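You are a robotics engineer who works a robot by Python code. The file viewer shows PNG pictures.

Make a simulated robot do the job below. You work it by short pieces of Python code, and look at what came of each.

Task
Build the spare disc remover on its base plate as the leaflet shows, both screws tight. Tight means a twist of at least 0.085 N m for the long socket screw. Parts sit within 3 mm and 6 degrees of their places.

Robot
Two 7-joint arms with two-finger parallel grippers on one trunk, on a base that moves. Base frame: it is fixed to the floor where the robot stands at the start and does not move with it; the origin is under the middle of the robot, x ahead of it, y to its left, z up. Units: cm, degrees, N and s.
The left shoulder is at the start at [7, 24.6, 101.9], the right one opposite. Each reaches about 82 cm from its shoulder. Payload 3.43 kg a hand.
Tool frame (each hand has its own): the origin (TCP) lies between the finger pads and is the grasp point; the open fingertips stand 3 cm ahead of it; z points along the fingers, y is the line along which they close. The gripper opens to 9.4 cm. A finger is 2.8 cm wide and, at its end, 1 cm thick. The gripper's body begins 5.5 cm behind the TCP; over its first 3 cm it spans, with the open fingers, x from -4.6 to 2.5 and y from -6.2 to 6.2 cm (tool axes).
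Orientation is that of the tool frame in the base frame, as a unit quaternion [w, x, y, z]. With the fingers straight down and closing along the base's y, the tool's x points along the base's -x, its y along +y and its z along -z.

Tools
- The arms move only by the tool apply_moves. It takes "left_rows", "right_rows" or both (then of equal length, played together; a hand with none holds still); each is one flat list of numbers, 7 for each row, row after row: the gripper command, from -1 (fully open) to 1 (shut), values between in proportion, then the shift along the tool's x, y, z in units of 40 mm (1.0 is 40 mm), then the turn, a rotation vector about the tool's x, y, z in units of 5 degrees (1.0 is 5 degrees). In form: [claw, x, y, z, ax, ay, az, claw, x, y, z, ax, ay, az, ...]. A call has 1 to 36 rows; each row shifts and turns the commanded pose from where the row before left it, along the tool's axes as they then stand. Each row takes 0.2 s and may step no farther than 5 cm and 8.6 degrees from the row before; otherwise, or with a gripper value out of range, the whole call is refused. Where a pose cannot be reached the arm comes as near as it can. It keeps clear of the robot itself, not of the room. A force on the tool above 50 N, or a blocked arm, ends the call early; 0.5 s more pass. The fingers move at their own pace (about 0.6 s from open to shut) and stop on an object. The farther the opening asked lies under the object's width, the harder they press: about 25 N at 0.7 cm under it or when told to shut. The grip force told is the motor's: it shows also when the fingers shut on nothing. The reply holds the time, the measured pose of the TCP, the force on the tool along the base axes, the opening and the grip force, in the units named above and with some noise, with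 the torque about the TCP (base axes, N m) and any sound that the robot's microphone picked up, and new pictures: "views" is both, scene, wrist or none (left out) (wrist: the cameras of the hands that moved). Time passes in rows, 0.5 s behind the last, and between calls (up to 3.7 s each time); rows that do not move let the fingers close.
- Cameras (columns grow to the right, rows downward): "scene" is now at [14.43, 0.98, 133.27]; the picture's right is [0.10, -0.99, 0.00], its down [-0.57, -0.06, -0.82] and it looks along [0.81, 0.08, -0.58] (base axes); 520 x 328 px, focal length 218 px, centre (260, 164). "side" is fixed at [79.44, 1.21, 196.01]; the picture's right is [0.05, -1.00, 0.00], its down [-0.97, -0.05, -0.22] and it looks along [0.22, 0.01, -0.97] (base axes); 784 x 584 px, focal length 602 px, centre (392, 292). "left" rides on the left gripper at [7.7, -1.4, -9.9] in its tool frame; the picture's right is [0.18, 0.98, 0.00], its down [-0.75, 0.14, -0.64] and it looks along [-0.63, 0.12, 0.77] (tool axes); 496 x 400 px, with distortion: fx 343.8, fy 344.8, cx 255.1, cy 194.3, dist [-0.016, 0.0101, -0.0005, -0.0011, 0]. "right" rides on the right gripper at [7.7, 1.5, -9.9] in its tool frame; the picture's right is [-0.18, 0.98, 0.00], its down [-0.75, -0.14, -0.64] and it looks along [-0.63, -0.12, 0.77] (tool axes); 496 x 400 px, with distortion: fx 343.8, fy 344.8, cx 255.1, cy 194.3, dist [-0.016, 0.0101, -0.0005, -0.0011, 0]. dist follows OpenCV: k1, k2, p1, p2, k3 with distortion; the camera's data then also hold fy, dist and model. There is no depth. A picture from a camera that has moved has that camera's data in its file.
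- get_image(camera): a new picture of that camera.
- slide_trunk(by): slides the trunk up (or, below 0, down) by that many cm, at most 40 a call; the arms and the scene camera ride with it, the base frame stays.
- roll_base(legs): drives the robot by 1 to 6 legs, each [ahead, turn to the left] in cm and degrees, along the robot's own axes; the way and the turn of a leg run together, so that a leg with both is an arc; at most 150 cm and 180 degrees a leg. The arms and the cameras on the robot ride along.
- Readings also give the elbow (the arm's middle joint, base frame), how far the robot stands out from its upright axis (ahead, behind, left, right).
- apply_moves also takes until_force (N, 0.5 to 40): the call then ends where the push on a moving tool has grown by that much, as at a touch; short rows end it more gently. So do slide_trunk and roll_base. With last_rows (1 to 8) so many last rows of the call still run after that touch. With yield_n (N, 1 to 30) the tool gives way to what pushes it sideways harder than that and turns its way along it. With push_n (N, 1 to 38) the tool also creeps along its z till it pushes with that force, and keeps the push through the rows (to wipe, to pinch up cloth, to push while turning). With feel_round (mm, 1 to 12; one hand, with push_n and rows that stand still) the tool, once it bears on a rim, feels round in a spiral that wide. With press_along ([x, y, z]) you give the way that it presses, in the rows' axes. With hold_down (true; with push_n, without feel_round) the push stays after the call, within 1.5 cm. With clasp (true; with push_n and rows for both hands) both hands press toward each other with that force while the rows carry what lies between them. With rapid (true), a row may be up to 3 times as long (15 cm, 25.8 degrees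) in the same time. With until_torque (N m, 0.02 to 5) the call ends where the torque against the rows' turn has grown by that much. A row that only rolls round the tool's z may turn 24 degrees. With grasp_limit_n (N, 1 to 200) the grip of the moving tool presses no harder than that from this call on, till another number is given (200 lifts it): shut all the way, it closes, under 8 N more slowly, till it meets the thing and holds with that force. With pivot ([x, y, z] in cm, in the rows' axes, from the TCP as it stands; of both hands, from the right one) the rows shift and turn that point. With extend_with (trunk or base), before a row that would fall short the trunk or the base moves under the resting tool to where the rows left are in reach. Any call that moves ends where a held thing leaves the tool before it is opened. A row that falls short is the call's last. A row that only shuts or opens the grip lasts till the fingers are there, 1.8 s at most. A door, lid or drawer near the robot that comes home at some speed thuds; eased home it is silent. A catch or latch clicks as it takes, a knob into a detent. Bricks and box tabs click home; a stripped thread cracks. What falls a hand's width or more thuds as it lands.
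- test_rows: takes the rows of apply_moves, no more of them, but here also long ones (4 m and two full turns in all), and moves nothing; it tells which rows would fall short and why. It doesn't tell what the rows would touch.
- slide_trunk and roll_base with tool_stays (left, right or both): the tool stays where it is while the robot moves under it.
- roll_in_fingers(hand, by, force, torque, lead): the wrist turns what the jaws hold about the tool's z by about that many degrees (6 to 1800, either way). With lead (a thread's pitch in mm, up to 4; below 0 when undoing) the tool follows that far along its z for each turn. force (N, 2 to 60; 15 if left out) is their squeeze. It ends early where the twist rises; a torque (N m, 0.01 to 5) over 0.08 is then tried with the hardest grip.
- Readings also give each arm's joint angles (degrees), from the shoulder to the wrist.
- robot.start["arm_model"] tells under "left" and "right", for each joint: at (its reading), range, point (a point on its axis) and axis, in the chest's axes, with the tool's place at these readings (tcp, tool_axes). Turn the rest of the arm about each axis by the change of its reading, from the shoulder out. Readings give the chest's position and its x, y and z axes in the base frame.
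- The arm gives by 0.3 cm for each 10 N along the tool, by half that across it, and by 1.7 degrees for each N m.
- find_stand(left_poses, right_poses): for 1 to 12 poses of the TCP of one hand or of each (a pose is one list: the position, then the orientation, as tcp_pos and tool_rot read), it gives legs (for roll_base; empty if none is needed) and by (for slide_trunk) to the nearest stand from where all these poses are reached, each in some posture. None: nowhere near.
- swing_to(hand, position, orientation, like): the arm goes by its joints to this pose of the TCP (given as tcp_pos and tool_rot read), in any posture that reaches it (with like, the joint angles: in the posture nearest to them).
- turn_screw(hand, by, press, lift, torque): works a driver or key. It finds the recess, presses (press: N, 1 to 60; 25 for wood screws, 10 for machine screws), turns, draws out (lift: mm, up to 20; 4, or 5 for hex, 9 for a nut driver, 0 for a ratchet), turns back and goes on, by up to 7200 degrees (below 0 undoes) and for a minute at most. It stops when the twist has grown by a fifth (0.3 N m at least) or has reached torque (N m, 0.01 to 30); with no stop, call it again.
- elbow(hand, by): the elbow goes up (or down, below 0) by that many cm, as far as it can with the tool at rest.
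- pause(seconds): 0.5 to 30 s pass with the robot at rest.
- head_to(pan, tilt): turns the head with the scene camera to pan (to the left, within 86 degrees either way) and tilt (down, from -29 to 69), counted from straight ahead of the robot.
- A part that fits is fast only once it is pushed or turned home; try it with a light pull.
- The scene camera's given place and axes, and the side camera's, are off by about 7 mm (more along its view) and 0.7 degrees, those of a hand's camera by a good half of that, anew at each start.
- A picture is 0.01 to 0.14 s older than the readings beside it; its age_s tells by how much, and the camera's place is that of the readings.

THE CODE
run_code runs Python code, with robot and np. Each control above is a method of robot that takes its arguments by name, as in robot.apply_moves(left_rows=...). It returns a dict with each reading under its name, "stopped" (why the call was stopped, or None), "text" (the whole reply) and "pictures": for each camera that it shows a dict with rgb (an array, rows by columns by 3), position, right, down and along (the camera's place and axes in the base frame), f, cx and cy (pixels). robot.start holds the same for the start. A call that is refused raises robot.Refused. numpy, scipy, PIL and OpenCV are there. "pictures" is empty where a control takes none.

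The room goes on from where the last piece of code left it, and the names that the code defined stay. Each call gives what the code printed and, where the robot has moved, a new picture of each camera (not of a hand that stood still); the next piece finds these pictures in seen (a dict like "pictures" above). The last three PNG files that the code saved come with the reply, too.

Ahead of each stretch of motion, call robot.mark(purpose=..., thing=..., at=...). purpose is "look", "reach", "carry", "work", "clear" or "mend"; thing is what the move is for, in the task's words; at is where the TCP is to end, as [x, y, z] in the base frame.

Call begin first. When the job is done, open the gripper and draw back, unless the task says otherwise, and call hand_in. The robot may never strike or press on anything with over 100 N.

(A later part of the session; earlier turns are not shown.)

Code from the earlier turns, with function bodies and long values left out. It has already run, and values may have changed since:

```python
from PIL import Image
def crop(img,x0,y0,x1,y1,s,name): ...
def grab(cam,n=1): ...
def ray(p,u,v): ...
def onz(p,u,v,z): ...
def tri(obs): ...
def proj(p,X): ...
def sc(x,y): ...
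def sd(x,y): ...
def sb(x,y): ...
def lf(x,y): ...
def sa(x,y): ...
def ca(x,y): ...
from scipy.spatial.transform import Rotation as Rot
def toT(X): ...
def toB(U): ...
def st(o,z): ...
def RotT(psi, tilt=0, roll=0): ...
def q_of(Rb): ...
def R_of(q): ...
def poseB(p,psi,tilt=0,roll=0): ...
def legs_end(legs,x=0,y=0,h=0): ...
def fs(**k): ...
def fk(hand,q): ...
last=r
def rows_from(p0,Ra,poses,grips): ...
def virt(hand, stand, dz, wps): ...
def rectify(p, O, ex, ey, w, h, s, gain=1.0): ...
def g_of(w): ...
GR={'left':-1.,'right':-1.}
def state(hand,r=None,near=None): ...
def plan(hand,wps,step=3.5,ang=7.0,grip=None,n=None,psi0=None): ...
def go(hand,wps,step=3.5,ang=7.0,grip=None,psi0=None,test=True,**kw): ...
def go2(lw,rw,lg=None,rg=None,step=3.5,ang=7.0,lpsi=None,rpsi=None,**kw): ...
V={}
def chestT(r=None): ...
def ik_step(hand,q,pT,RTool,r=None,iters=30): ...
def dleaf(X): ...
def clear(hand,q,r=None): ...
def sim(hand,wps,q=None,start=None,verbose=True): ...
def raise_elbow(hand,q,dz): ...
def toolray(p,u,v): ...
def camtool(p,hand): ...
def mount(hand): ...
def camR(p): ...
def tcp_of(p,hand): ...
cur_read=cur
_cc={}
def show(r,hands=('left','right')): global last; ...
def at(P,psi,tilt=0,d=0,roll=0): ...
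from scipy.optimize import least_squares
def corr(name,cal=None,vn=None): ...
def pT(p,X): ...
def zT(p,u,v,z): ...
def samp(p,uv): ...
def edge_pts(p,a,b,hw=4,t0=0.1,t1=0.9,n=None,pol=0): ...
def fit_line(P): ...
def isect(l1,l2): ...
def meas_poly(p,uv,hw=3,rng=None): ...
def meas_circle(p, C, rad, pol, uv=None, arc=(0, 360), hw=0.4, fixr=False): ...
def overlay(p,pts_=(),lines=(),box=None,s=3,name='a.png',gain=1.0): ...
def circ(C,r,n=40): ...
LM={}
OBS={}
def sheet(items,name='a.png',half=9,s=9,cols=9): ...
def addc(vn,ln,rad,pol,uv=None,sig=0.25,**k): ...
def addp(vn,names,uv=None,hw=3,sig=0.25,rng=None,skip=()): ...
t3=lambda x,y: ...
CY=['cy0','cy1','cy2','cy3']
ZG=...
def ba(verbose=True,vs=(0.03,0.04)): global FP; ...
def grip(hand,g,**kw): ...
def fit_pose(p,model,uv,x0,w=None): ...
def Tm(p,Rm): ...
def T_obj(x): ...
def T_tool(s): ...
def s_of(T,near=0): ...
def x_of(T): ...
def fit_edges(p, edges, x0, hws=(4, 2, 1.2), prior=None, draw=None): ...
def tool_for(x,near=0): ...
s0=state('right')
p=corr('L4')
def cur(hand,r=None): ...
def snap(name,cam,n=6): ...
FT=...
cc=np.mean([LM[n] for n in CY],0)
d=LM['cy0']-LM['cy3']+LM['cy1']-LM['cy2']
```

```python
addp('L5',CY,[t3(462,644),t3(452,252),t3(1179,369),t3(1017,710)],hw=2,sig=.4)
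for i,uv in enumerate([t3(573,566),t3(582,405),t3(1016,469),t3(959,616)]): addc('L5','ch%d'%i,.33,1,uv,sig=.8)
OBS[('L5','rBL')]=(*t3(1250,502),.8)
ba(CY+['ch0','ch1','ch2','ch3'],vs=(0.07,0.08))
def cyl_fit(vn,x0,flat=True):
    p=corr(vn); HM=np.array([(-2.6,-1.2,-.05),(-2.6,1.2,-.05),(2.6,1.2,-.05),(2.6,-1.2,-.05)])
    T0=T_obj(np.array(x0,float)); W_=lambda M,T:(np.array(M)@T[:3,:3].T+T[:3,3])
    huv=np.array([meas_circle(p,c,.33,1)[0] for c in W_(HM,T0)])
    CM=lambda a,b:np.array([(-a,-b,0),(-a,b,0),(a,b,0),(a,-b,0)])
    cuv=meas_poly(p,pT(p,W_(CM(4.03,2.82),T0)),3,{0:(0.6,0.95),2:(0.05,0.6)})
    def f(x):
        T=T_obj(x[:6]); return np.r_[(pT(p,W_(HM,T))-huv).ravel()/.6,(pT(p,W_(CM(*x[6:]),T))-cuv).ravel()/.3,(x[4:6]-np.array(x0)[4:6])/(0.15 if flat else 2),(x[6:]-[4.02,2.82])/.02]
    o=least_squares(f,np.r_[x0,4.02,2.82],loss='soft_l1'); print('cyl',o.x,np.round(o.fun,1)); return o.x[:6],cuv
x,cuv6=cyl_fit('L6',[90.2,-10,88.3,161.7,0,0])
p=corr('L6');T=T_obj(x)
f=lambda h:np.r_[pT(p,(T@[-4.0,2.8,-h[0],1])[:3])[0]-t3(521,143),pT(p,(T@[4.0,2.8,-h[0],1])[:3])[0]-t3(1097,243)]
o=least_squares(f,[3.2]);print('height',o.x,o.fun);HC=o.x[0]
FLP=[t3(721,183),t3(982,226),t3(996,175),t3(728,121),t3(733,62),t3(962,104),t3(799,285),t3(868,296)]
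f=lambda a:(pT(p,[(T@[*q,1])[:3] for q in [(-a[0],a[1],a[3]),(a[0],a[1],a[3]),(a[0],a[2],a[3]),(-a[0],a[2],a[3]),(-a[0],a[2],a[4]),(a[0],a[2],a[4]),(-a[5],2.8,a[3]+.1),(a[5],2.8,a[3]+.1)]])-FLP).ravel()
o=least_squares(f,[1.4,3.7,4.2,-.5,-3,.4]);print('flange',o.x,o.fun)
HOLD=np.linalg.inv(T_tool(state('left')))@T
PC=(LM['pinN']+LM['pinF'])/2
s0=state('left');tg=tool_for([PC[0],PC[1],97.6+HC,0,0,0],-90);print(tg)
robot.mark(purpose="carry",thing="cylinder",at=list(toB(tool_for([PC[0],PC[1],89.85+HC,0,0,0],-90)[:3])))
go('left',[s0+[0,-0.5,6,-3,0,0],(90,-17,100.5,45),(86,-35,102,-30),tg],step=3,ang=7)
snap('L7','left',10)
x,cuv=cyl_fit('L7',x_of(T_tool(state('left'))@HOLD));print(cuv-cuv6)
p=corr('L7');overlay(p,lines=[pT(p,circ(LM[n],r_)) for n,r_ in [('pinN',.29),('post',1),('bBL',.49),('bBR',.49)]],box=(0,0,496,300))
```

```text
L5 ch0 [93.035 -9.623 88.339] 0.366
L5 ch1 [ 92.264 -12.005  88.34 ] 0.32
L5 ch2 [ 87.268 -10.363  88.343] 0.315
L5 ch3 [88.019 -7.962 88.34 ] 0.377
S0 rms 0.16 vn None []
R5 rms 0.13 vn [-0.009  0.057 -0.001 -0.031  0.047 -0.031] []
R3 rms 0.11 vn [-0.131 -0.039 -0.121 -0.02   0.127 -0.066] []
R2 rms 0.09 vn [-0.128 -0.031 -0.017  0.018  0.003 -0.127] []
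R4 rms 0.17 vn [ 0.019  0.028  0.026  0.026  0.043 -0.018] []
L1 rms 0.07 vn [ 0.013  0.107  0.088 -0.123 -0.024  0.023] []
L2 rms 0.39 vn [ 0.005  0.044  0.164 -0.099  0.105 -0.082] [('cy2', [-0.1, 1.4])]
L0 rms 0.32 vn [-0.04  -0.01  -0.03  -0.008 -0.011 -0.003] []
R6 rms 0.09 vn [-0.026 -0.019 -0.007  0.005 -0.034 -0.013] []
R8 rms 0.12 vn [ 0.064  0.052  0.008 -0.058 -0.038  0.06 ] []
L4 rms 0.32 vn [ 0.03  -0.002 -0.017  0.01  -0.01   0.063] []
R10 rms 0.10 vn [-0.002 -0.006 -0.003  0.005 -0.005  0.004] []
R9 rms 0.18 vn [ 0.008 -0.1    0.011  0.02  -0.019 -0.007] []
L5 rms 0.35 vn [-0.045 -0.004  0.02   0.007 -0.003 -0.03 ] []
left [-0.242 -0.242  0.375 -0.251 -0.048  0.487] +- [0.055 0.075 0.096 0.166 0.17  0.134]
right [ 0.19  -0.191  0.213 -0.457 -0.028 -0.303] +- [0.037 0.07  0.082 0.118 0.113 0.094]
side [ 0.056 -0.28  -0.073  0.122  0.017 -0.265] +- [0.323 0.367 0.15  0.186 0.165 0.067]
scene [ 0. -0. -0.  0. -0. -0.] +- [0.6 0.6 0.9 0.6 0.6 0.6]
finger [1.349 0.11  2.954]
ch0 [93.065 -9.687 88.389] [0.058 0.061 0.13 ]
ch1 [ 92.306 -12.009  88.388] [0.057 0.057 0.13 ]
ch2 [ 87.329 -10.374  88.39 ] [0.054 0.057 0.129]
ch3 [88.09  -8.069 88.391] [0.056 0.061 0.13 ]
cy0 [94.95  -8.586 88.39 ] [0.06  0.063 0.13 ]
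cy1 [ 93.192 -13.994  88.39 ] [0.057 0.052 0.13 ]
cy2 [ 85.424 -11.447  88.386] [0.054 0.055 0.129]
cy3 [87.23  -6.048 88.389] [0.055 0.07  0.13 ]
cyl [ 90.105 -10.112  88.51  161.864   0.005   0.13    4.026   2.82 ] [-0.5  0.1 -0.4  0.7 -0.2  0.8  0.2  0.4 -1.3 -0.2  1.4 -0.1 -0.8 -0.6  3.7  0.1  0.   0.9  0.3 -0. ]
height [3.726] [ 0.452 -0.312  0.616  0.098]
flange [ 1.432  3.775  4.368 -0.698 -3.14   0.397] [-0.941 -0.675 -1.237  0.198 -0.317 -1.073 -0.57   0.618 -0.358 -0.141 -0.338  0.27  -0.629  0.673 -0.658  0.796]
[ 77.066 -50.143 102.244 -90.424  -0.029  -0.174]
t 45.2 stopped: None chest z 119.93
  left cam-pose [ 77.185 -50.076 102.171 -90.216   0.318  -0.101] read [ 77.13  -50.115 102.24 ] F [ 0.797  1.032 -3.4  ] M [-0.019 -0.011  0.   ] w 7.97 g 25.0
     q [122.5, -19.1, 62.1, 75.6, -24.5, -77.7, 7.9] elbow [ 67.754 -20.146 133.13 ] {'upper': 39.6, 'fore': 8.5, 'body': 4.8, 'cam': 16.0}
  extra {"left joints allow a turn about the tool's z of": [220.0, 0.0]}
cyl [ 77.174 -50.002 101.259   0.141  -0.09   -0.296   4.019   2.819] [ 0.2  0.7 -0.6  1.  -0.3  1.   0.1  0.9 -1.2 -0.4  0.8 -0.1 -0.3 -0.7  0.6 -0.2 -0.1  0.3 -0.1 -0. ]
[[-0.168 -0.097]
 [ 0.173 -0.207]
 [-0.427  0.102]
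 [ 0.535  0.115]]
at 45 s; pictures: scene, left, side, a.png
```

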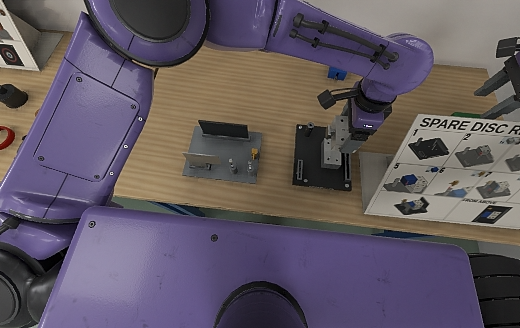

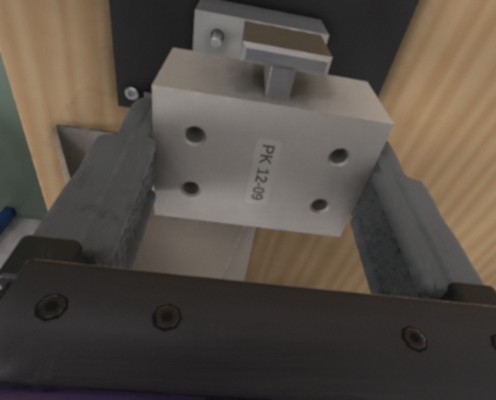

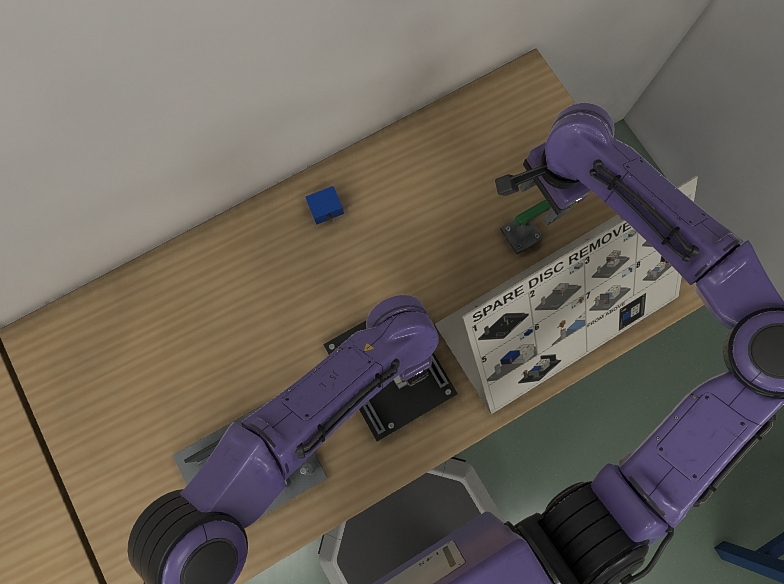

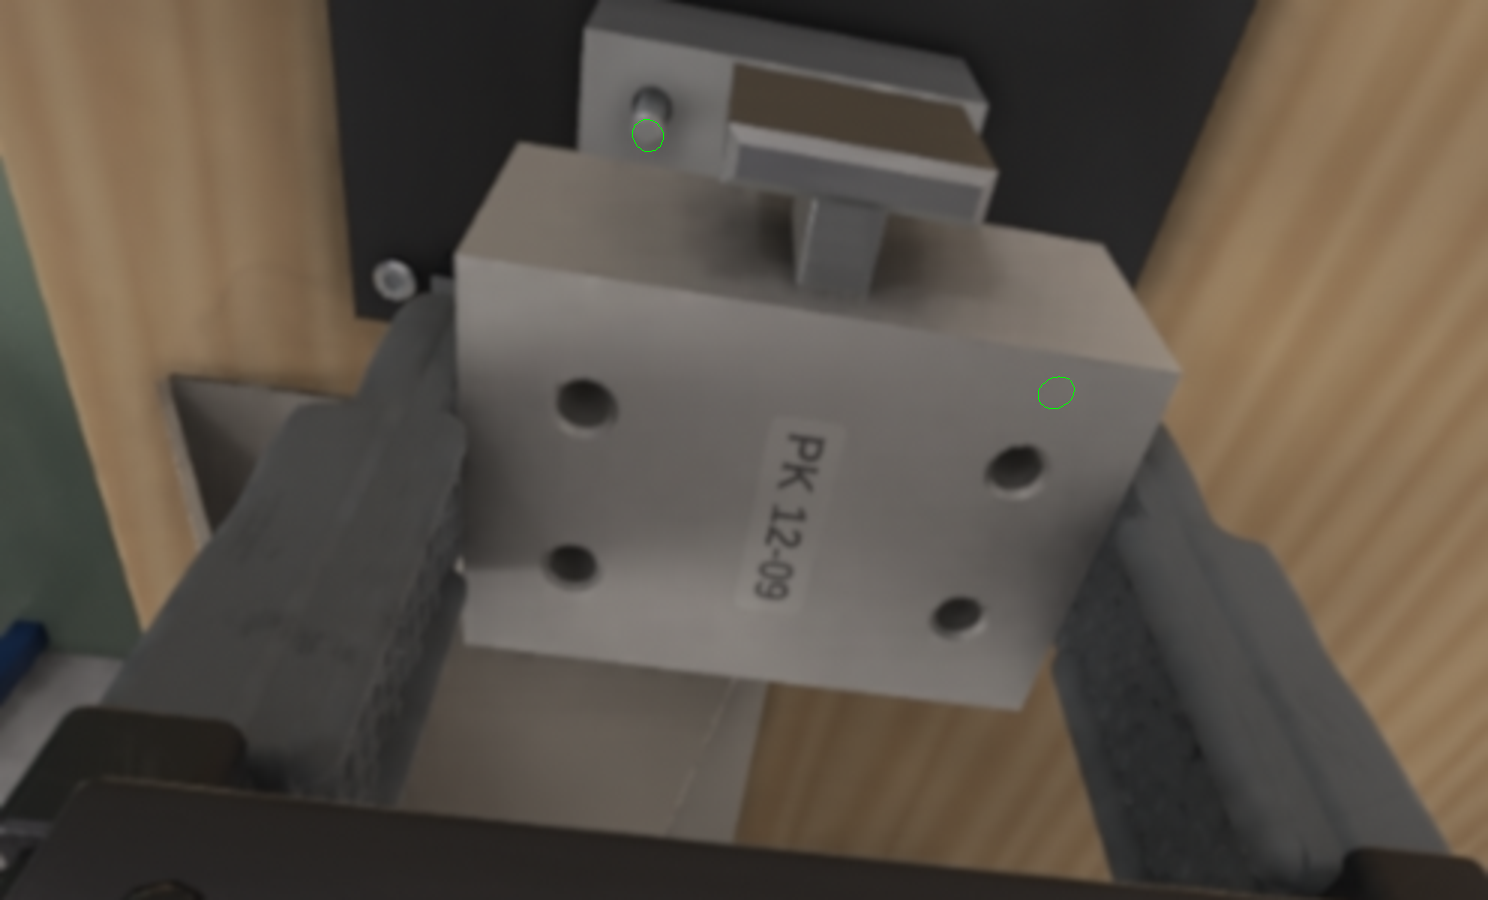

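```python
LM.update(sq0=[73.07,-47.66,89.85],sq1=[81.07,-47.66,89.85],sq2=[81.07,-52.46,89.85],sq3=[73.07,-52.46,89.85],bFR=[68.3,-55.05,86.8],bFL=[68.3,-43.2,86.8])
SQ=['sq0','sq1','sq2','sq3'];ZG.append(SQ);ZG[5]+=['bFR','bFL']
addp('S1',SQ,hw=1.5,sig=.3)
addc('S0','bFR',.48,-1);addc('S0','bFL',.48,-1);addc('L7','bFR',.48,-1,t3(395,280),hw=.25,sig=.4)
OBS[('L7','sq0')]=(*t3(585,28),.6);OBS[('L7','sq1')]=(*t3(988,103),.6);OBS[('L7','pFR')]=(*t3(356,317),.6)
ba(SQ+['pinN','pinF'],vs=(0.07,0.08))
x,cuv=cyl_fit('L7',x_of(T_tool(state('left'))@HOLD))
H2=np.linalg.inv(T_tool(state('left')))@T_obj(x)
PC=(LM['pinN']+LM['pinF'])/2;HC=3.6
def tool_for(x,near=0,H=None): return s_of(T_obj(np.array(x,float))@np.linalg.inv(HOLD if H is None else H),near)
go('left',[tool_for([PC[0],PC[1],92.2+HC,0,0,0],-90,H2)],step=1.8)
snap('L8','left',10)
x,cuv=cyl_fit('L8',x_of(T_tool(state('left'))@HOLD));print(PC)
p=corr('L8');overlay(p,lines=[pT(p,[LM[n] for n in SQ+['sq0']]),pT(p,circ(LM['bFR'],.48))],box=(0,0,496,300),gain=1.3)
```

```text
S0 bFR [ 68.262 -55.094  86.8  ] 0.499
S0 bFL [ 68.262 -43.243  86.8  ] 0.474
L7 bFR [ 68.27  -54.912  86.8  ] 0.511
S0 rms 0.16 vn None []
R5 rms 0.13 vn [-0.013  0.053  0.    -0.027  0.047 -0.03 ] []
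R3 rms 0.12 vn [-0.133 -0.046 -0.114 -0.033  0.145 -0.044] []
R2 rms 0.09 vn [-0.122 -0.034 -0.022  0.009  0.015 -0.121] []
R4 rms 0.16 vn [ 0.025  0.016  0.03   0.031  0.046 -0.015] []
L1 rms 0.07 vn [ 0.017  0.078  0.1   -0.08  -0.023  0.033] []
L2 rms 0.40 vn [ 0.005  0.027  0.166 -0.077  0.112 -0.081] [('cy2', [-0.1, 1.4])]
L0 rms 0.30 vn [-0.044 -0.013 -0.023 -0.002 -0.017 -0.001] []
R6 rms 0.09 vn [-0.033 -0.03  -0.008  0.003 -0.035 -0.01 ] []
R8 rms 0.12 vn [ 0.068  0.036  0.009 -0.048 -0.04   0.056] []
L4 rms 0.31 vn [ 0.031 -0.001 -0.019  0.01  -0.01   0.065] []
R10 rms 0.10 vn [-0.005 -0.005 -0.002  0.004 -0.007  0.003] []
R9 rms 0.18 vn [ 0.007 -0.128  0.016  0.027 -0.022 -0.011] []
L5 rms 0.36 vn [-0.048  0.006  0.021  0.006 -0.003 -0.027] []
S1 rms 0.14 vn None []
L7 rms 0.19 vn [ 0.027  0.058 -0.023 -0.034  0.015 -0.01 ] []
left [-0.232 -0.244  0.332 -0.329 -0.07   0.452] +- [0.052 0.076 0.091 0.158 0.153 0.125]
right [ 0.195 -0.182  0.207 -0.433 -0.049 -0.318] +- [0.037 0.07  0.082 0.117 0.113 0.093]
side [ 0.146 -0.223 -0.06   0.148 -0.031 -0.241] +- [0.319 0.358 0.147 0.182 0.163 0.066]
scene [ 0.  0. -0.  0.  0. -0.] +- [0.6 0.6 0.9 0.6 0.6 0.6]
finger [1.351 0.114 2.941]
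pinF [ 79.661 -51.261  91.228] [0.046 0.038 0.114]
pinN [ 74.458 -48.873  91.231] [0.041 0.037 0.115]
sq0 [ 73.017 -47.635  89.783] [0.051 0.06  0.26 ]
sq1 [ 81.076 -47.601  89.783] [0.074 0.06  0.26 ]
sq2 [ 81.101 -52.495  89.783] [0.071 0.071 0.261]
sq3 [ 73.009 -52.503  89.783] [0.065 0.072 0.261]
cyl [ 77.211 -50.015 101.362   0.182  -0.09   -0.317   4.018   2.822] [ 0.2  0.6 -0.8  1.  -0.3  1.1  0.1  0.8 -1.  -0.5  0.8 -0.  -0.1 -0.7  0.5 -0.3 -0.1  0.2 -0.1  0.1]
t 46.7 stopped: None chest z 119.92
  left cam-pose [ 77.037 -50.325  96.715 -90.212  -0.254  -0.122] read [ 77.046 -50.406  96.78 ] F [-0.585  0.384 -4.1  ] M [-0.008  0.005  0.02 ] w 7.97 g 24.8
     q [112.4, -19.7, 62.0, 74.5, -35.4, -76.3, 11.6] elbow [ 69.491 -20.343 128.58 ] {'upper': 37.1, 'fore': 5.1, 'body': 4.6, 'cam': 15.7}
  extra {"left joints allow a turn about the tool's z of": [210.0, -10.0]}
cyl [ 77.027 -50.224  95.848   0.146  -0.046   0.331   4.02    2.823] [ 0.2  0.6 -0.6  1.  -0.   1.2  0.1  0.7 -1.8 -0.5  1.  -0.2 -0.9 -0.7  3.5  0.   0.1  0.7 -0.   0.1]
[ 77.06  -50.067  91.23 ]
at 47 s; pictures: scene, left, side, a.png
```

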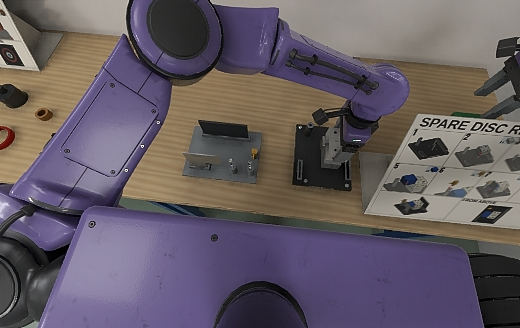

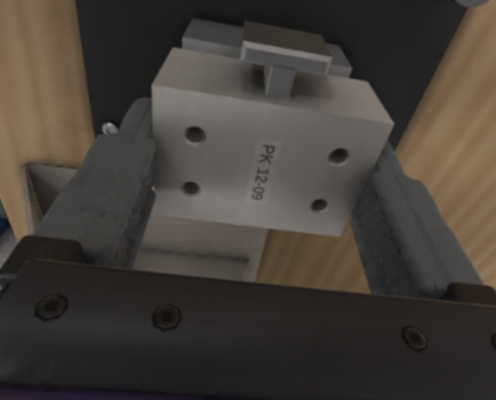

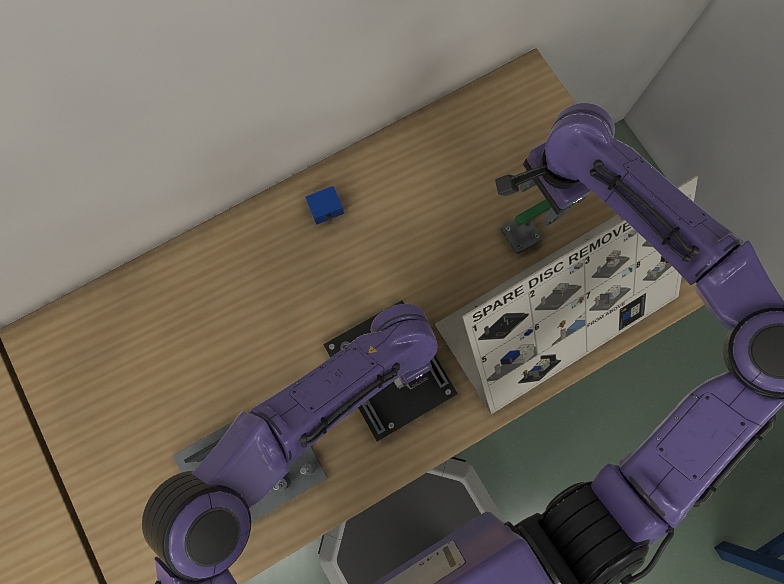

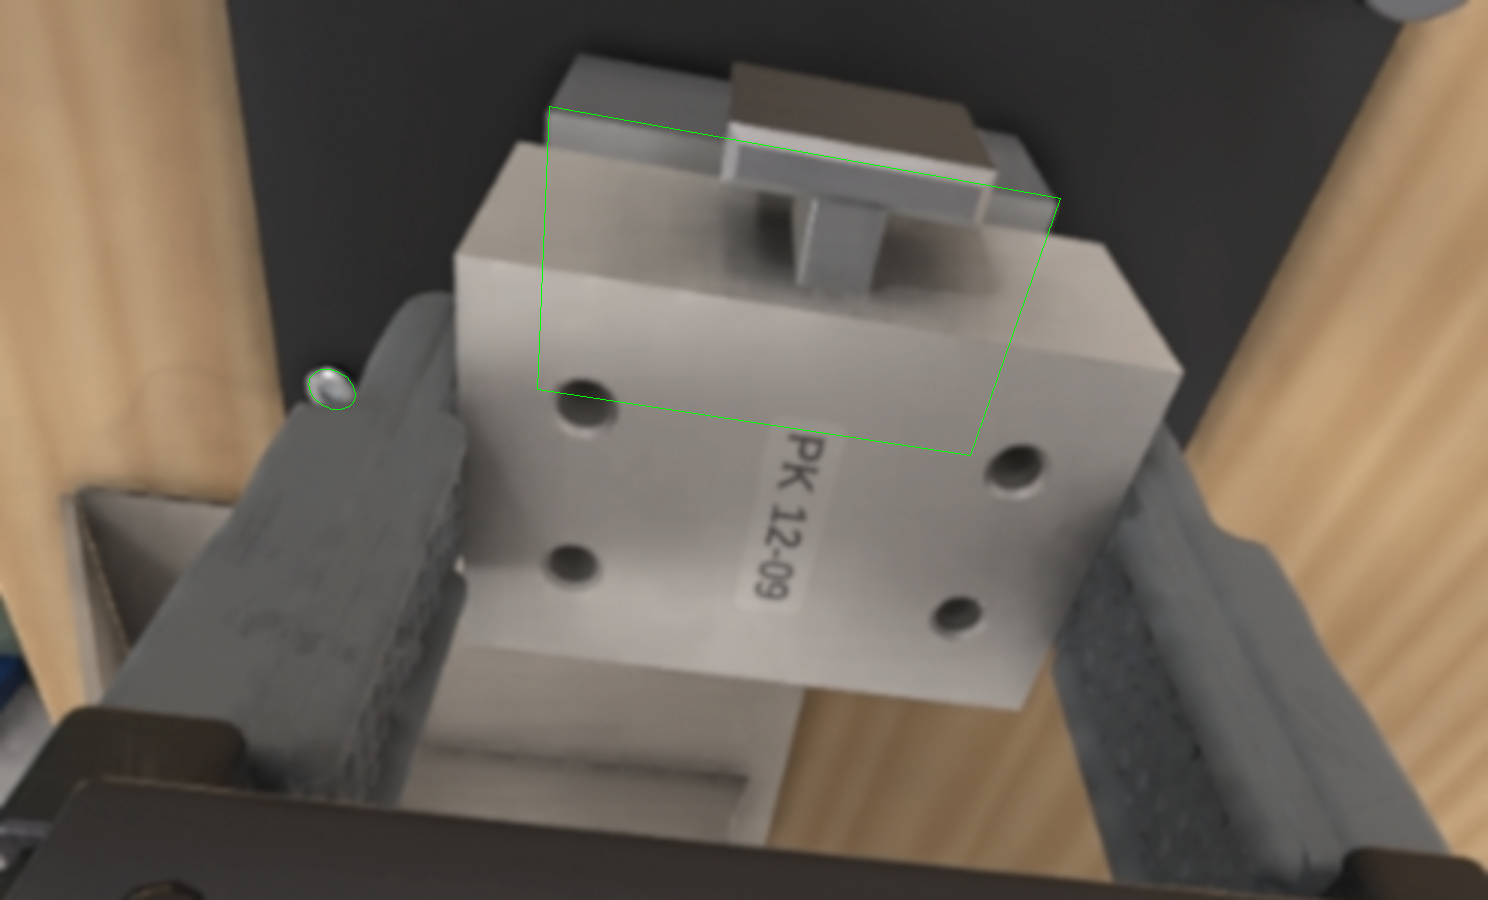

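```python
OBS[('L8','sq0')]=(*t3(547,112),.6);OBS[('L8','sq1')]=(*t3(1057,202),.6);OBS[('L8','bFR')]=(*t3(331,387),.6)
ba(['sq0','sq1','pinN','pinF'],vs=(0.07,0.08))
x,cuv=cyl_fit('L8',x_of(T_tool(state('left'))@HOLD))
H2=np.linalg.inv(T_tool(state('left')))@T_obj(x)
PC=(LM['pinN']+LM['pinF'])/2
go('left',[tool_for([PC[0],PC[1],91.6+HC,0,0,0],-90,H2),tool_for([PC[0],PC[1],89.3+HC,0,0,0],-90,H2)],step=0.35,until_force=8)
snap('L9','left',10)
x,cuv=cyl_fit('L9',x_of(T_tool(state('left'))@HOLD));print(PC)
overlay(V['L9'],box=(0,0,496,300),gain=1.3)
```

```text
S0 rms 0.16 vn None []
R5 rms 0.13 vn [-0.015  0.053  0.002 -0.027  0.046 -0.029] []
R3 rms 0.12 vn [-0.134 -0.047 -0.114 -0.035  0.148 -0.04 ] []
R2 rms 0.09 vn [-0.121 -0.035 -0.024  0.008  0.017 -0.119] []
R4 rms 0.16 vn [ 0.025  0.013  0.03   0.032  0.046 -0.014] []
L1 rms 0.07 vn [ 0.015  0.072  0.103 -0.072 -0.024  0.032] []
L2 rms 0.40 vn [ 0.004  0.024  0.166 -0.072  0.112 -0.082] [('cy2', [-0.1, 1.4])]
L0 rms 0.30 vn [-0.045 -0.015 -0.022 -0.    -0.019 -0.   ] []
R6 rms 0.09 vn [-0.036 -0.03  -0.006  0.003 -0.035 -0.01 ] []
R8 rms 0.12 vn [ 0.067  0.032  0.009 -0.045 -0.041  0.055] []
L4 rms 0.31 vn [ 0.033 -0.    -0.019  0.009 -0.009  0.065] []
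R10 rms 0.10 vn [-0.007 -0.002 -0.001  0.002 -0.008  0.002] []
R9 rms 0.19 vn [ 0.005 -0.135  0.016  0.028 -0.023 -0.012] []
L5 rms 0.36 vn [-0.046  0.009  0.022  0.006 -0.003 -0.027] []
S1 rms 0.19 vn None []
L7 rms 0.17 vn [ 0.016  0.066  0.006 -0.027  0.004  0.011] []
L8 rms 0.36 vn [ 0.028 -0.002 -0.039 -0.012  0.018 -0.021] []
left [-0.229 -0.246  0.32  -0.345 -0.076  0.45 ] +- [0.051 0.076 0.09  0.157 0.151 0.124]
right [ 0.196 -0.181  0.206 -0.428 -0.055 -0.322] +- [0.036 0.07  0.082 0.117 0.113 0.093]
side [ 0.15  -0.234 -0.066  0.141 -0.031 -0.239] +- [0.317 0.356 0.147 0.182 0.162 0.065]
scene [-0.  0.  0. -0.  0. -0.] +- [0.6 0.6 0.9 0.6 0.6 0.6]
finger [1.352 0.115 2.941]
pinF [ 79.658 -51.263  91.222] [0.045 0.037 0.114]
pinN [ 74.455 -48.875  91.224] [0.04  0.036 0.114]
sq0 [ 73.028 -47.637  89.94 ] [0.046 0.054 0.206]
sq1 [ 81.032 -47.593  89.939] [0.068 0.055 0.206]
cyl [ 77.055 -50.188  95.888   0.173  -0.047   0.325   4.019   2.823] [ 0.1  0.6 -0.6  1.  -0.   1.2  0.1  0.7 -1.8 -0.5  1.1 -0.2 -0.8 -0.7  3.3  0.   0.   0.7 -0.   0.2]
t 49.4 stopped: stopped in row 10 (left hand): the force on the tool changed by as much as was asked; the commanded pose now lies on the row's line, as far along as the tool got chest z 120.1
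  left cam-pose [ 77.064 -50.225  94.296 -90.514  -0.099  -0.139] read [ 77.062 -50.237  94.3  ] F [-0.372 -2.388 -2.1  ] M [-0.094 -0.034  0.06 ] w 7.97 g 24.9
     q [107.3, -19.2, 62.4, 74.0, -41.1, -76.2, 12.9] elbow [ 70.289 -20.221 126.71 ] {'upper': 36.4, 'fore': 4.5, 'body': 4.6, 'cam': 15.8}
  extra {"left joints allow a turn about the tool's z of": [200.0, -30.0], 'stopped in row 10 (left hand)': "the force on the tool changed by as much as was asked; the commanded pose now lies on the row's line, as far along as the tool got"}
cyl [ 77.057 -50.118  93.443  -0.152  -0.028   0.19    4.02    2.82 ] [ 0.3  0.6 -0.6  1.  -0.2  1.1  0.4  0.6 -1.7 -0.4  0.9 -0.4 -1.1 -0.5  4.  -0.   0.1  0.8  0.   0. ]
[ 77.057 -50.069  91.223]
at 49 s; pictures: scene, left, side, a.png
```

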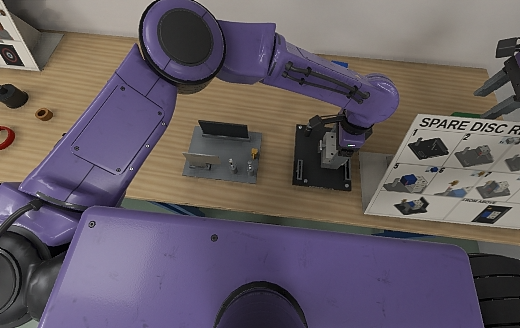

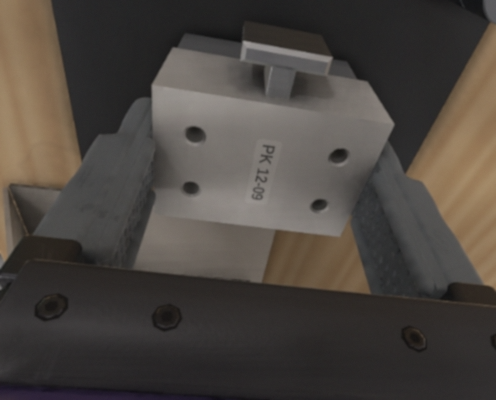

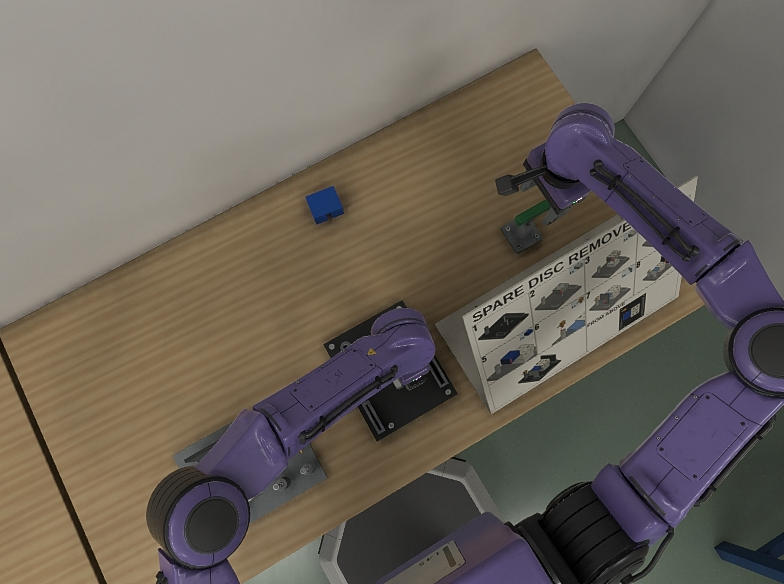

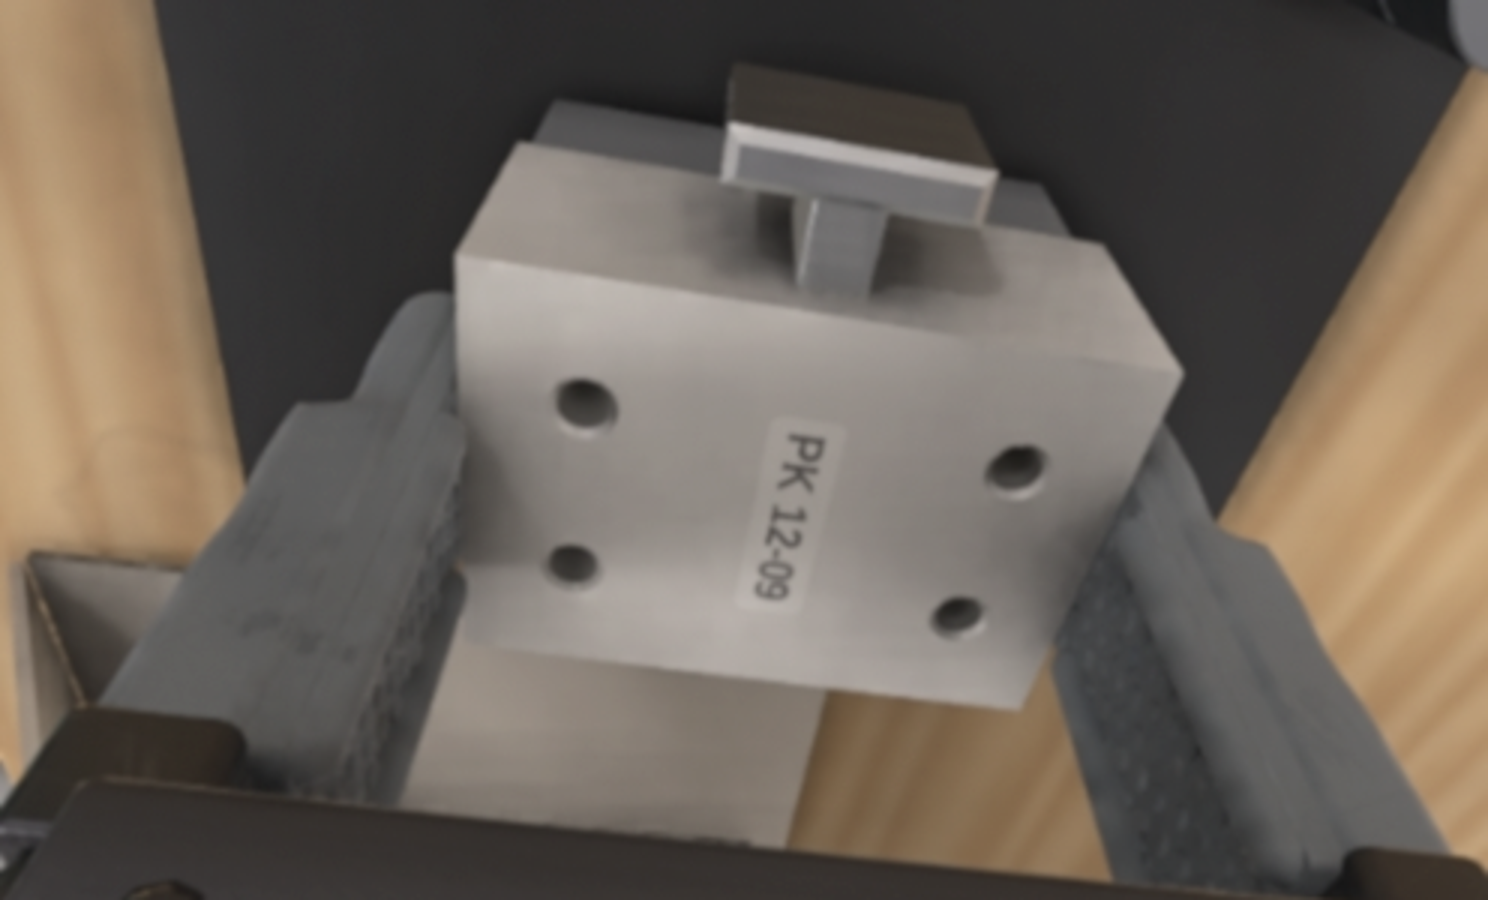

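```python
robot.mark(purpose="clear",thing="cylinder",at=list(toB([77.06,-50.1,99])))
grip('left',g_of(9.1))
snap('L10','left',10)
x,cuv=cyl_fit('L10',x);XC=x.copy()
def go_g(hand,wps,gfun,step=3.5,ang=7.0,psi0=None,**kw):
    # grip command changes on the way: gfun(state)->opening command
    rows=np.array(plan(hand,wps,step,ang,psi0=psi0)).reshape(-1,7); p,Rm=cur(hand)
    for rw in rows:
        rw[0]=gfun(toT(p)); p=p+Rm@rw[1:4]*4; Rm=Rm@Rot.from_rotvec(rw[4:]*5,degrees=True).as_matrix()
    rows=[float(a) for a in rows.ravel()]
    t=robot.test_rows(**{hand+'_rows':rows})
    if 'every row is in reach' not in t['text']: raise Exception(t['text'])
    r=robot.apply_moves(**{hand+'_rows':rows},**kw); GR[hand]=rows[-7]; show(r,(hand,)); return r
s0=state('left')
robot.mark(purpose="reach",thing="long socket screw",at=list(toB([69.14,-27.17,96.1])))
go_g('left',[s0+[0,0.2,4.2,0,0,0],(74,-42,100.5,-90),(69.14,-27.1,99.3,-90)],lambda p:g_of(9.1) if p[1]<-46 else g_of(3.0),step=3)
snap('L11','left',10);snap('S2','side',10)
p=corr('L11');overlay(p,lines=[pT(p,circ(LM['scr2'],.43))],box=(0,0,496,300),gain=1.3)
```

```text
t 50.0 stopped: None chest z 120.12
  left cam-pose [ 77.072 -50.021  94.23  -90.46   -0.155  -0.073] read [ 77.068 -50.026  94.3  ] F [-0.22  -0.334 -0.5  ] M [0.028 0.006 0.   ] w 9.08 g 0.1
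     q [107.3, -19.2, 62.3, 74.0, -41.1, -76.1, 12.9] elbow [ 70.289 -20.221 126.71 ] {'upper': 36.4, 'fore': 4.6, 'body': 4.7, 'cam': 15.9}
  extra {'left_mean force': [0.28, -0.51, -0.84], 'right_mean force': [0.28, 0.03, -0.31], "left joints allow a turn about the tool's z of": [200.0, -30.0]}
cyl [ 77.036 -50.027  93.383  -0.135  -0.009   0.074   4.032   2.811] [ 0.4  0.8 -0.6  0.8  0.1  0.6  0.4  0.5  1.6 -0.3 -0.6 -0.6  0.3  0.2 -1.  -0.7  0.1 -0.8  0.6 -0.4]
t 52.7 stopped: None chest z 120.07
  left cam-pose [ 69.244 -27.083  99.391 -90.259   0.373  -0.095] read [ 69.252 -27.173  99.44 ] F [0.138 0.029 0.1  ] M [-0.014 -0.003 -0.01 ] w 3.04 g 0.2
     q [127.3, 25.2, 56.9, 132.0, -53.4, -67.7, 19.3] elbow [ 66.776   2.116 135.11 ] {'upper': 54.1, 'fore': 29.0, 'body': 27.8, 'cam': 39.5}
  extra {"left joints allow a turn about the tool's z of": [240.0, -230.0]}
at 53 s; pictures: scene, left, side, a.png
```

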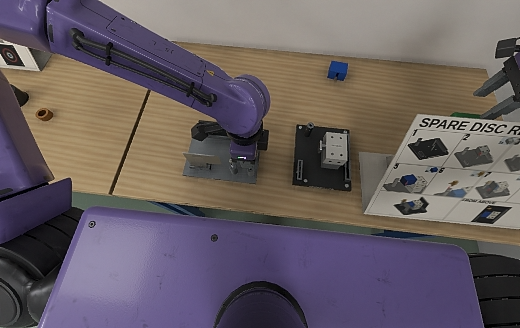

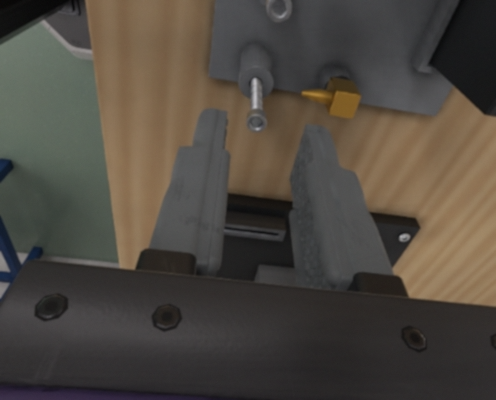

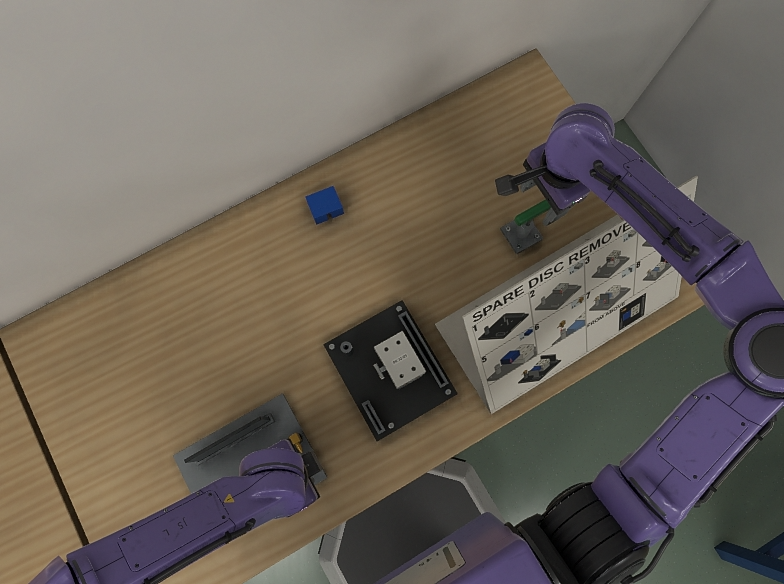

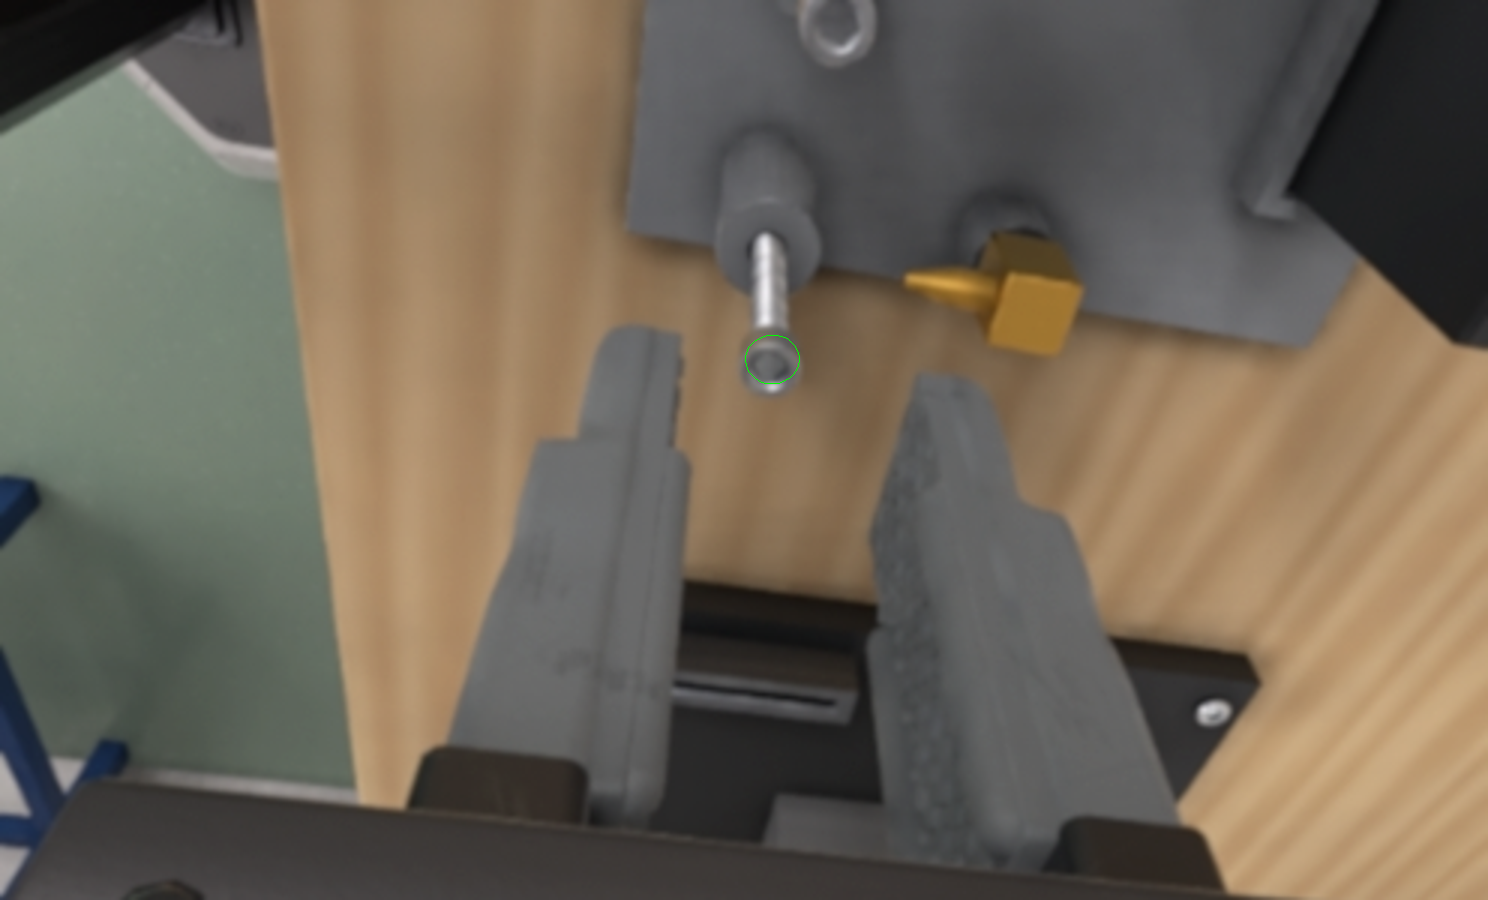

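```python
OBS[('L11','scr2')]=(*t3(770,367),.5);OBS[('L11','scr1')]=(*t3(837,27),.6);OBS[('L11','rFR')]=(*t3(628,232),.7);OBS[('L11','rBR')]=(*t3(1308,348),.7)
OBS[('L11','bBL')]=(*t3(1214,713),.5);OBS[('L11','pBL')]=(*t3(1260,684),.7)
NZ=['nz0','nz1','nz2','nz3'];ZG.append(NZ)
uv=[t3(1007,275),t3(1083,286),t3(1058,356),t3(986,346)]
for n,q in zip(NZ,uv): LM[n]=zT(corr('L11'),*q,90.5)
addp('L11',NZ,uv,hw=1.5,sig=.5)
addp('S0',NZ,[sd(650,661)[1:],sd(634,629)[1:],sd(664,613)[1:],sd(680,644)[1:]],hw=1,sig=.5)
CQ=['cq0','cq1','cq2','cq3'];CH=['k0','k1','k2','k3'];ZG.append(CQ+CH)
for n,q in zip(CQ+CH,[(-4,-2.8),(-4,2.8),(4,2.8),(4,-2.8),(-2.6,-1.2),(-2.6,1.2),(2.6,1.2),(2.6,-1.2)]): LM[n]=(T_obj(XC)@[*q,0,1])[:3]
addp('S2',CQ,hw=1.5,sig=.3);addp('L10',CQ,hw=2,sig=.5)
for n in CH: addc('S2',n,.33,1,sig=.25);addc('L10',n,.35,1,sig=.8)
ba(CH+NZ+['scr1','scr2','rFR'],vs=(0.07,0.08))
sheet([k for k in OBS if k[1] in NZ+CH+['scr1','scr2']])
```

```text
S2 k0 [ 74.462 -51.266  93.381] 0.348
L10 k0 [ 74.428 -51.156  93.381] 0.308
S2 k1 [ 74.428 -48.921  93.385] 0.307
L10 k1 [ 74.456 -48.769  93.385] 0.32
S2 k2 [ 79.672 -48.899  93.385] 0.337
L10 k2 [ 79.613 -48.788  93.385] 0.307
S2 k3 [ 79.678 -51.276  93.382] 0.324
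L10 k3 [ 79.599 -51.176  93.382] 0.309
S0 rms 0.19 vn None []
R5 rms 0.13 vn [-0.023  0.058  0.005 -0.028  0.044 -0.029] []
R3 rms 0.12 vn [-0.133 -0.048 -0.109 -0.035  0.149 -0.031] []
R2 rms 0.09 vn [-0.12  -0.035 -0.022  0.008  0.019 -0.113] []
R4 rms 0.16 vn [ 0.027  0.011  0.031  0.032  0.048 -0.012] []
L1 rms 0.07 vn [ 0.033  0.056  0.11  -0.043 -0.015  0.058] []
L2 rms 0.42 vn [ 0.003  0.002  0.184 -0.047  0.129 -0.083] [('cy2', [-0.2, 1.4])]
L0 rms 0.26 vn [-0.068  0.001 -0.044  0.002 -0.036 -0.015] []
R6 rms 0.09 vn [-0.044 -0.027 -0.002  0.001 -0.037 -0.011] []
R8 rms 0.11 vn [ 0.069  0.033  0.01  -0.044 -0.041  0.055] []
L4 rms 0.30 vn [ 0.042 -0.007 -0.019  0.012 -0.007  0.066] []
R10 rms 0.10 vn [-0.014  0.001  0.001 -0.    -0.012  0.   ] []
R9 rms 0.19 vn [ 0.006 -0.137  0.018  0.03  -0.023 -0.014] []
L5 rms 0.37 vn [-0.048  0.014  0.021  0.009 -0.005 -0.023] []
S1 rms 0.18 vn None []
L7 rms 0.18 vn [ 0.026  0.052  0.012 -0.02   0.011  0.018] []
L8 rms 0.33 vn [ 0.032 -0.013 -0.029 -0.007  0.021 -0.018] []
L11 rms 0.35 vn [ 0.011 -0.019 -0.026 -0.017  0.011 -0.015] []
S2 rms 0.21 vn None []
L10 rms 0.29 vn [ 0.012  0.015  0.011 -0.006  0.001  0.005] []
left [-0.208 -0.263  0.284 -0.421 -0.132  0.374] +- [0.044 0.073 0.083 0.139 0.125 0.105]
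right [ 0.196 -0.181  0.194 -0.426 -0.061 -0.321] +- [0.036 0.07  0.081 0.116 0.112 0.092]
side [ 0.139 -0.168 -0.045  0.172 -0.023 -0.227] +- [0.301 0.324 0.14  0.167 0.155 0.063]
scene [ 0.  0. -0.  0.  0. -0.] +- [0.6 0.6 0.9 0.6 0.6 0.6]
finger [1.354 0.122 2.944]
k0 [ 74.444 -51.252  93.311] [0.043 0.053 0.138]
k1 [ 74.453 -48.861  93.31 ] [0.043 0.052 0.139]
k2 [ 79.674 -48.865  93.31 ] [0.047 0.049 0.139]
k3 [ 79.667 -51.267  93.311] [0.048 0.052 0.138]
nz0 [ 73.818 -26.859  89.54 ] [0.05  0.05  0.131]
nz1 [ 75.402 -26.862  89.54 ] [0.053 0.05  0.131]
nz2 [ 75.408 -28.457  89.541] [0.053 0.053 0.131]
nz3 [ 73.842 -28.424  89.54 ] [0.049 0.053 0.131]
rFR [ 66.105 -29.172  85.465] [0.053 0.064 0.119]
scr1 [ 69.092 -22.263  94.147] [0.042 0.042 0.119]
scr2 [ 69.099 -27.229  94.148] [0.041 0.05  0.12 ]
at 53 s; pictures: a.png
```

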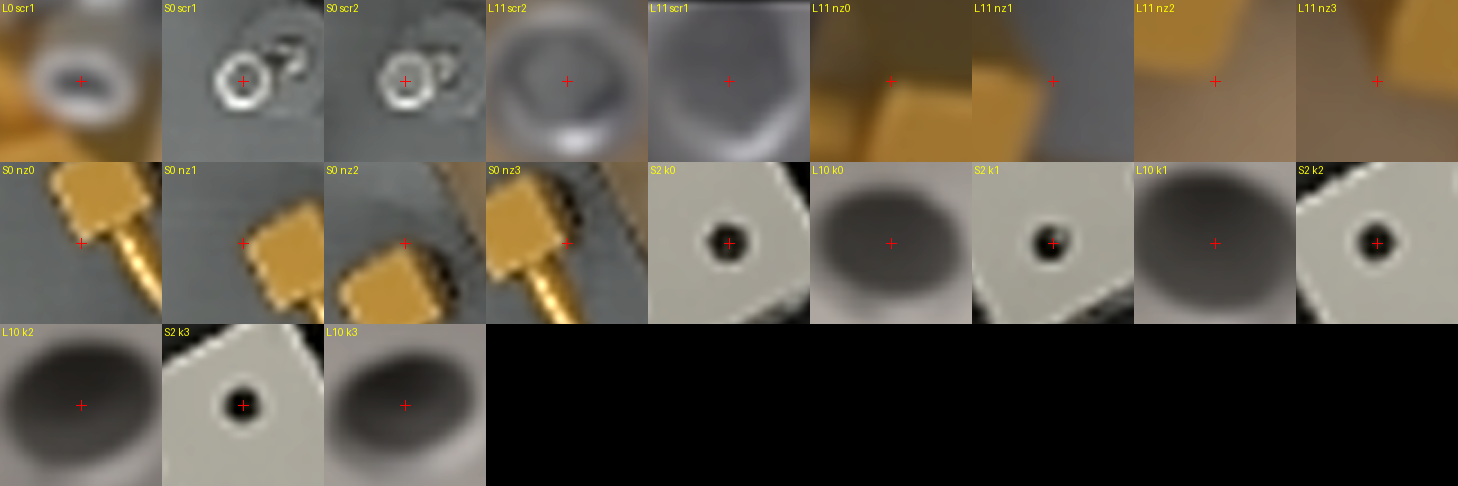

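```python
go('left',[(69.1,-27.23,96.1,-90)],step=1.2)
snap('L12','left',10)
grip('left',1.0)
snap('L13','left',10)
a=overlay(V['L12'],lines=[pT(corr('L12'),circ(LM['scr2'],.43))],box=(170,30,370,230),s=4,gain=1.3,name=None)
b=overlay(V['L13'],box=(170,30,370,230),s=4,gain=1.3,name=None)
def side_by(ims,name='a.png'):
    im=Image.new('RGB',(sum(i.width for i in ims),max(i.height for i in ims)));x_=0
    for i in ims: im.paste(i,(x_,0));x_+=i.width
    im.save(name)
side_by([a,b])
```

```text
t 53.8 stopped: None chest z 120.07
  left cam-pose [ 69.132 -27.19   96.012 -90.189  -0.261  -0.21 ] read [ 69.145 -27.245  96.06 ] F [ 0.42  -0.635 -0.5  ] M [-0.003 -0.022 -0.01 ] w 3.04 g 0.0
     q [124.0, 21.6, 53.7, 130.9, -59.6, -63.7, 21.1] elbow [ 68.252   0.393 134.1  ] {'upper': 54.1, 'fore': 28.2, 'body': 27.6, 'cam': 39.0}
  extra {"left joints allow a turn about the tool's z of": [210.0, -220.0]}
t 54.3 stopped: None chest z 120.07
  left cam-pose [ 69.158 -27.205  96.011 -90.186  -0.266  -0.211] read [ 69.17  -27.262  96.06 ] F [0.664 0.282 0.3  ] M [ 0.006 -0.028  0.01 ] w 0.94 g 24.9
     q [124.0, 21.6, 53.7, 130.8, -59.6, -63.7, 21.1] elbow [ 68.252   0.393 134.1  ] {'upper': 54.1, 'fore': 28.2, 'body': 27.5, 'cam': 39.0}
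  extra {'left_mean force': [-0.07, 0.45, 0.3], 'right_mean force': [-0.09, -0.08, 0.11], "left joints allow a turn about the tool's z of": [210.0, -220.0]}
at 54 s; pictures: scene, left, side, a.png
```

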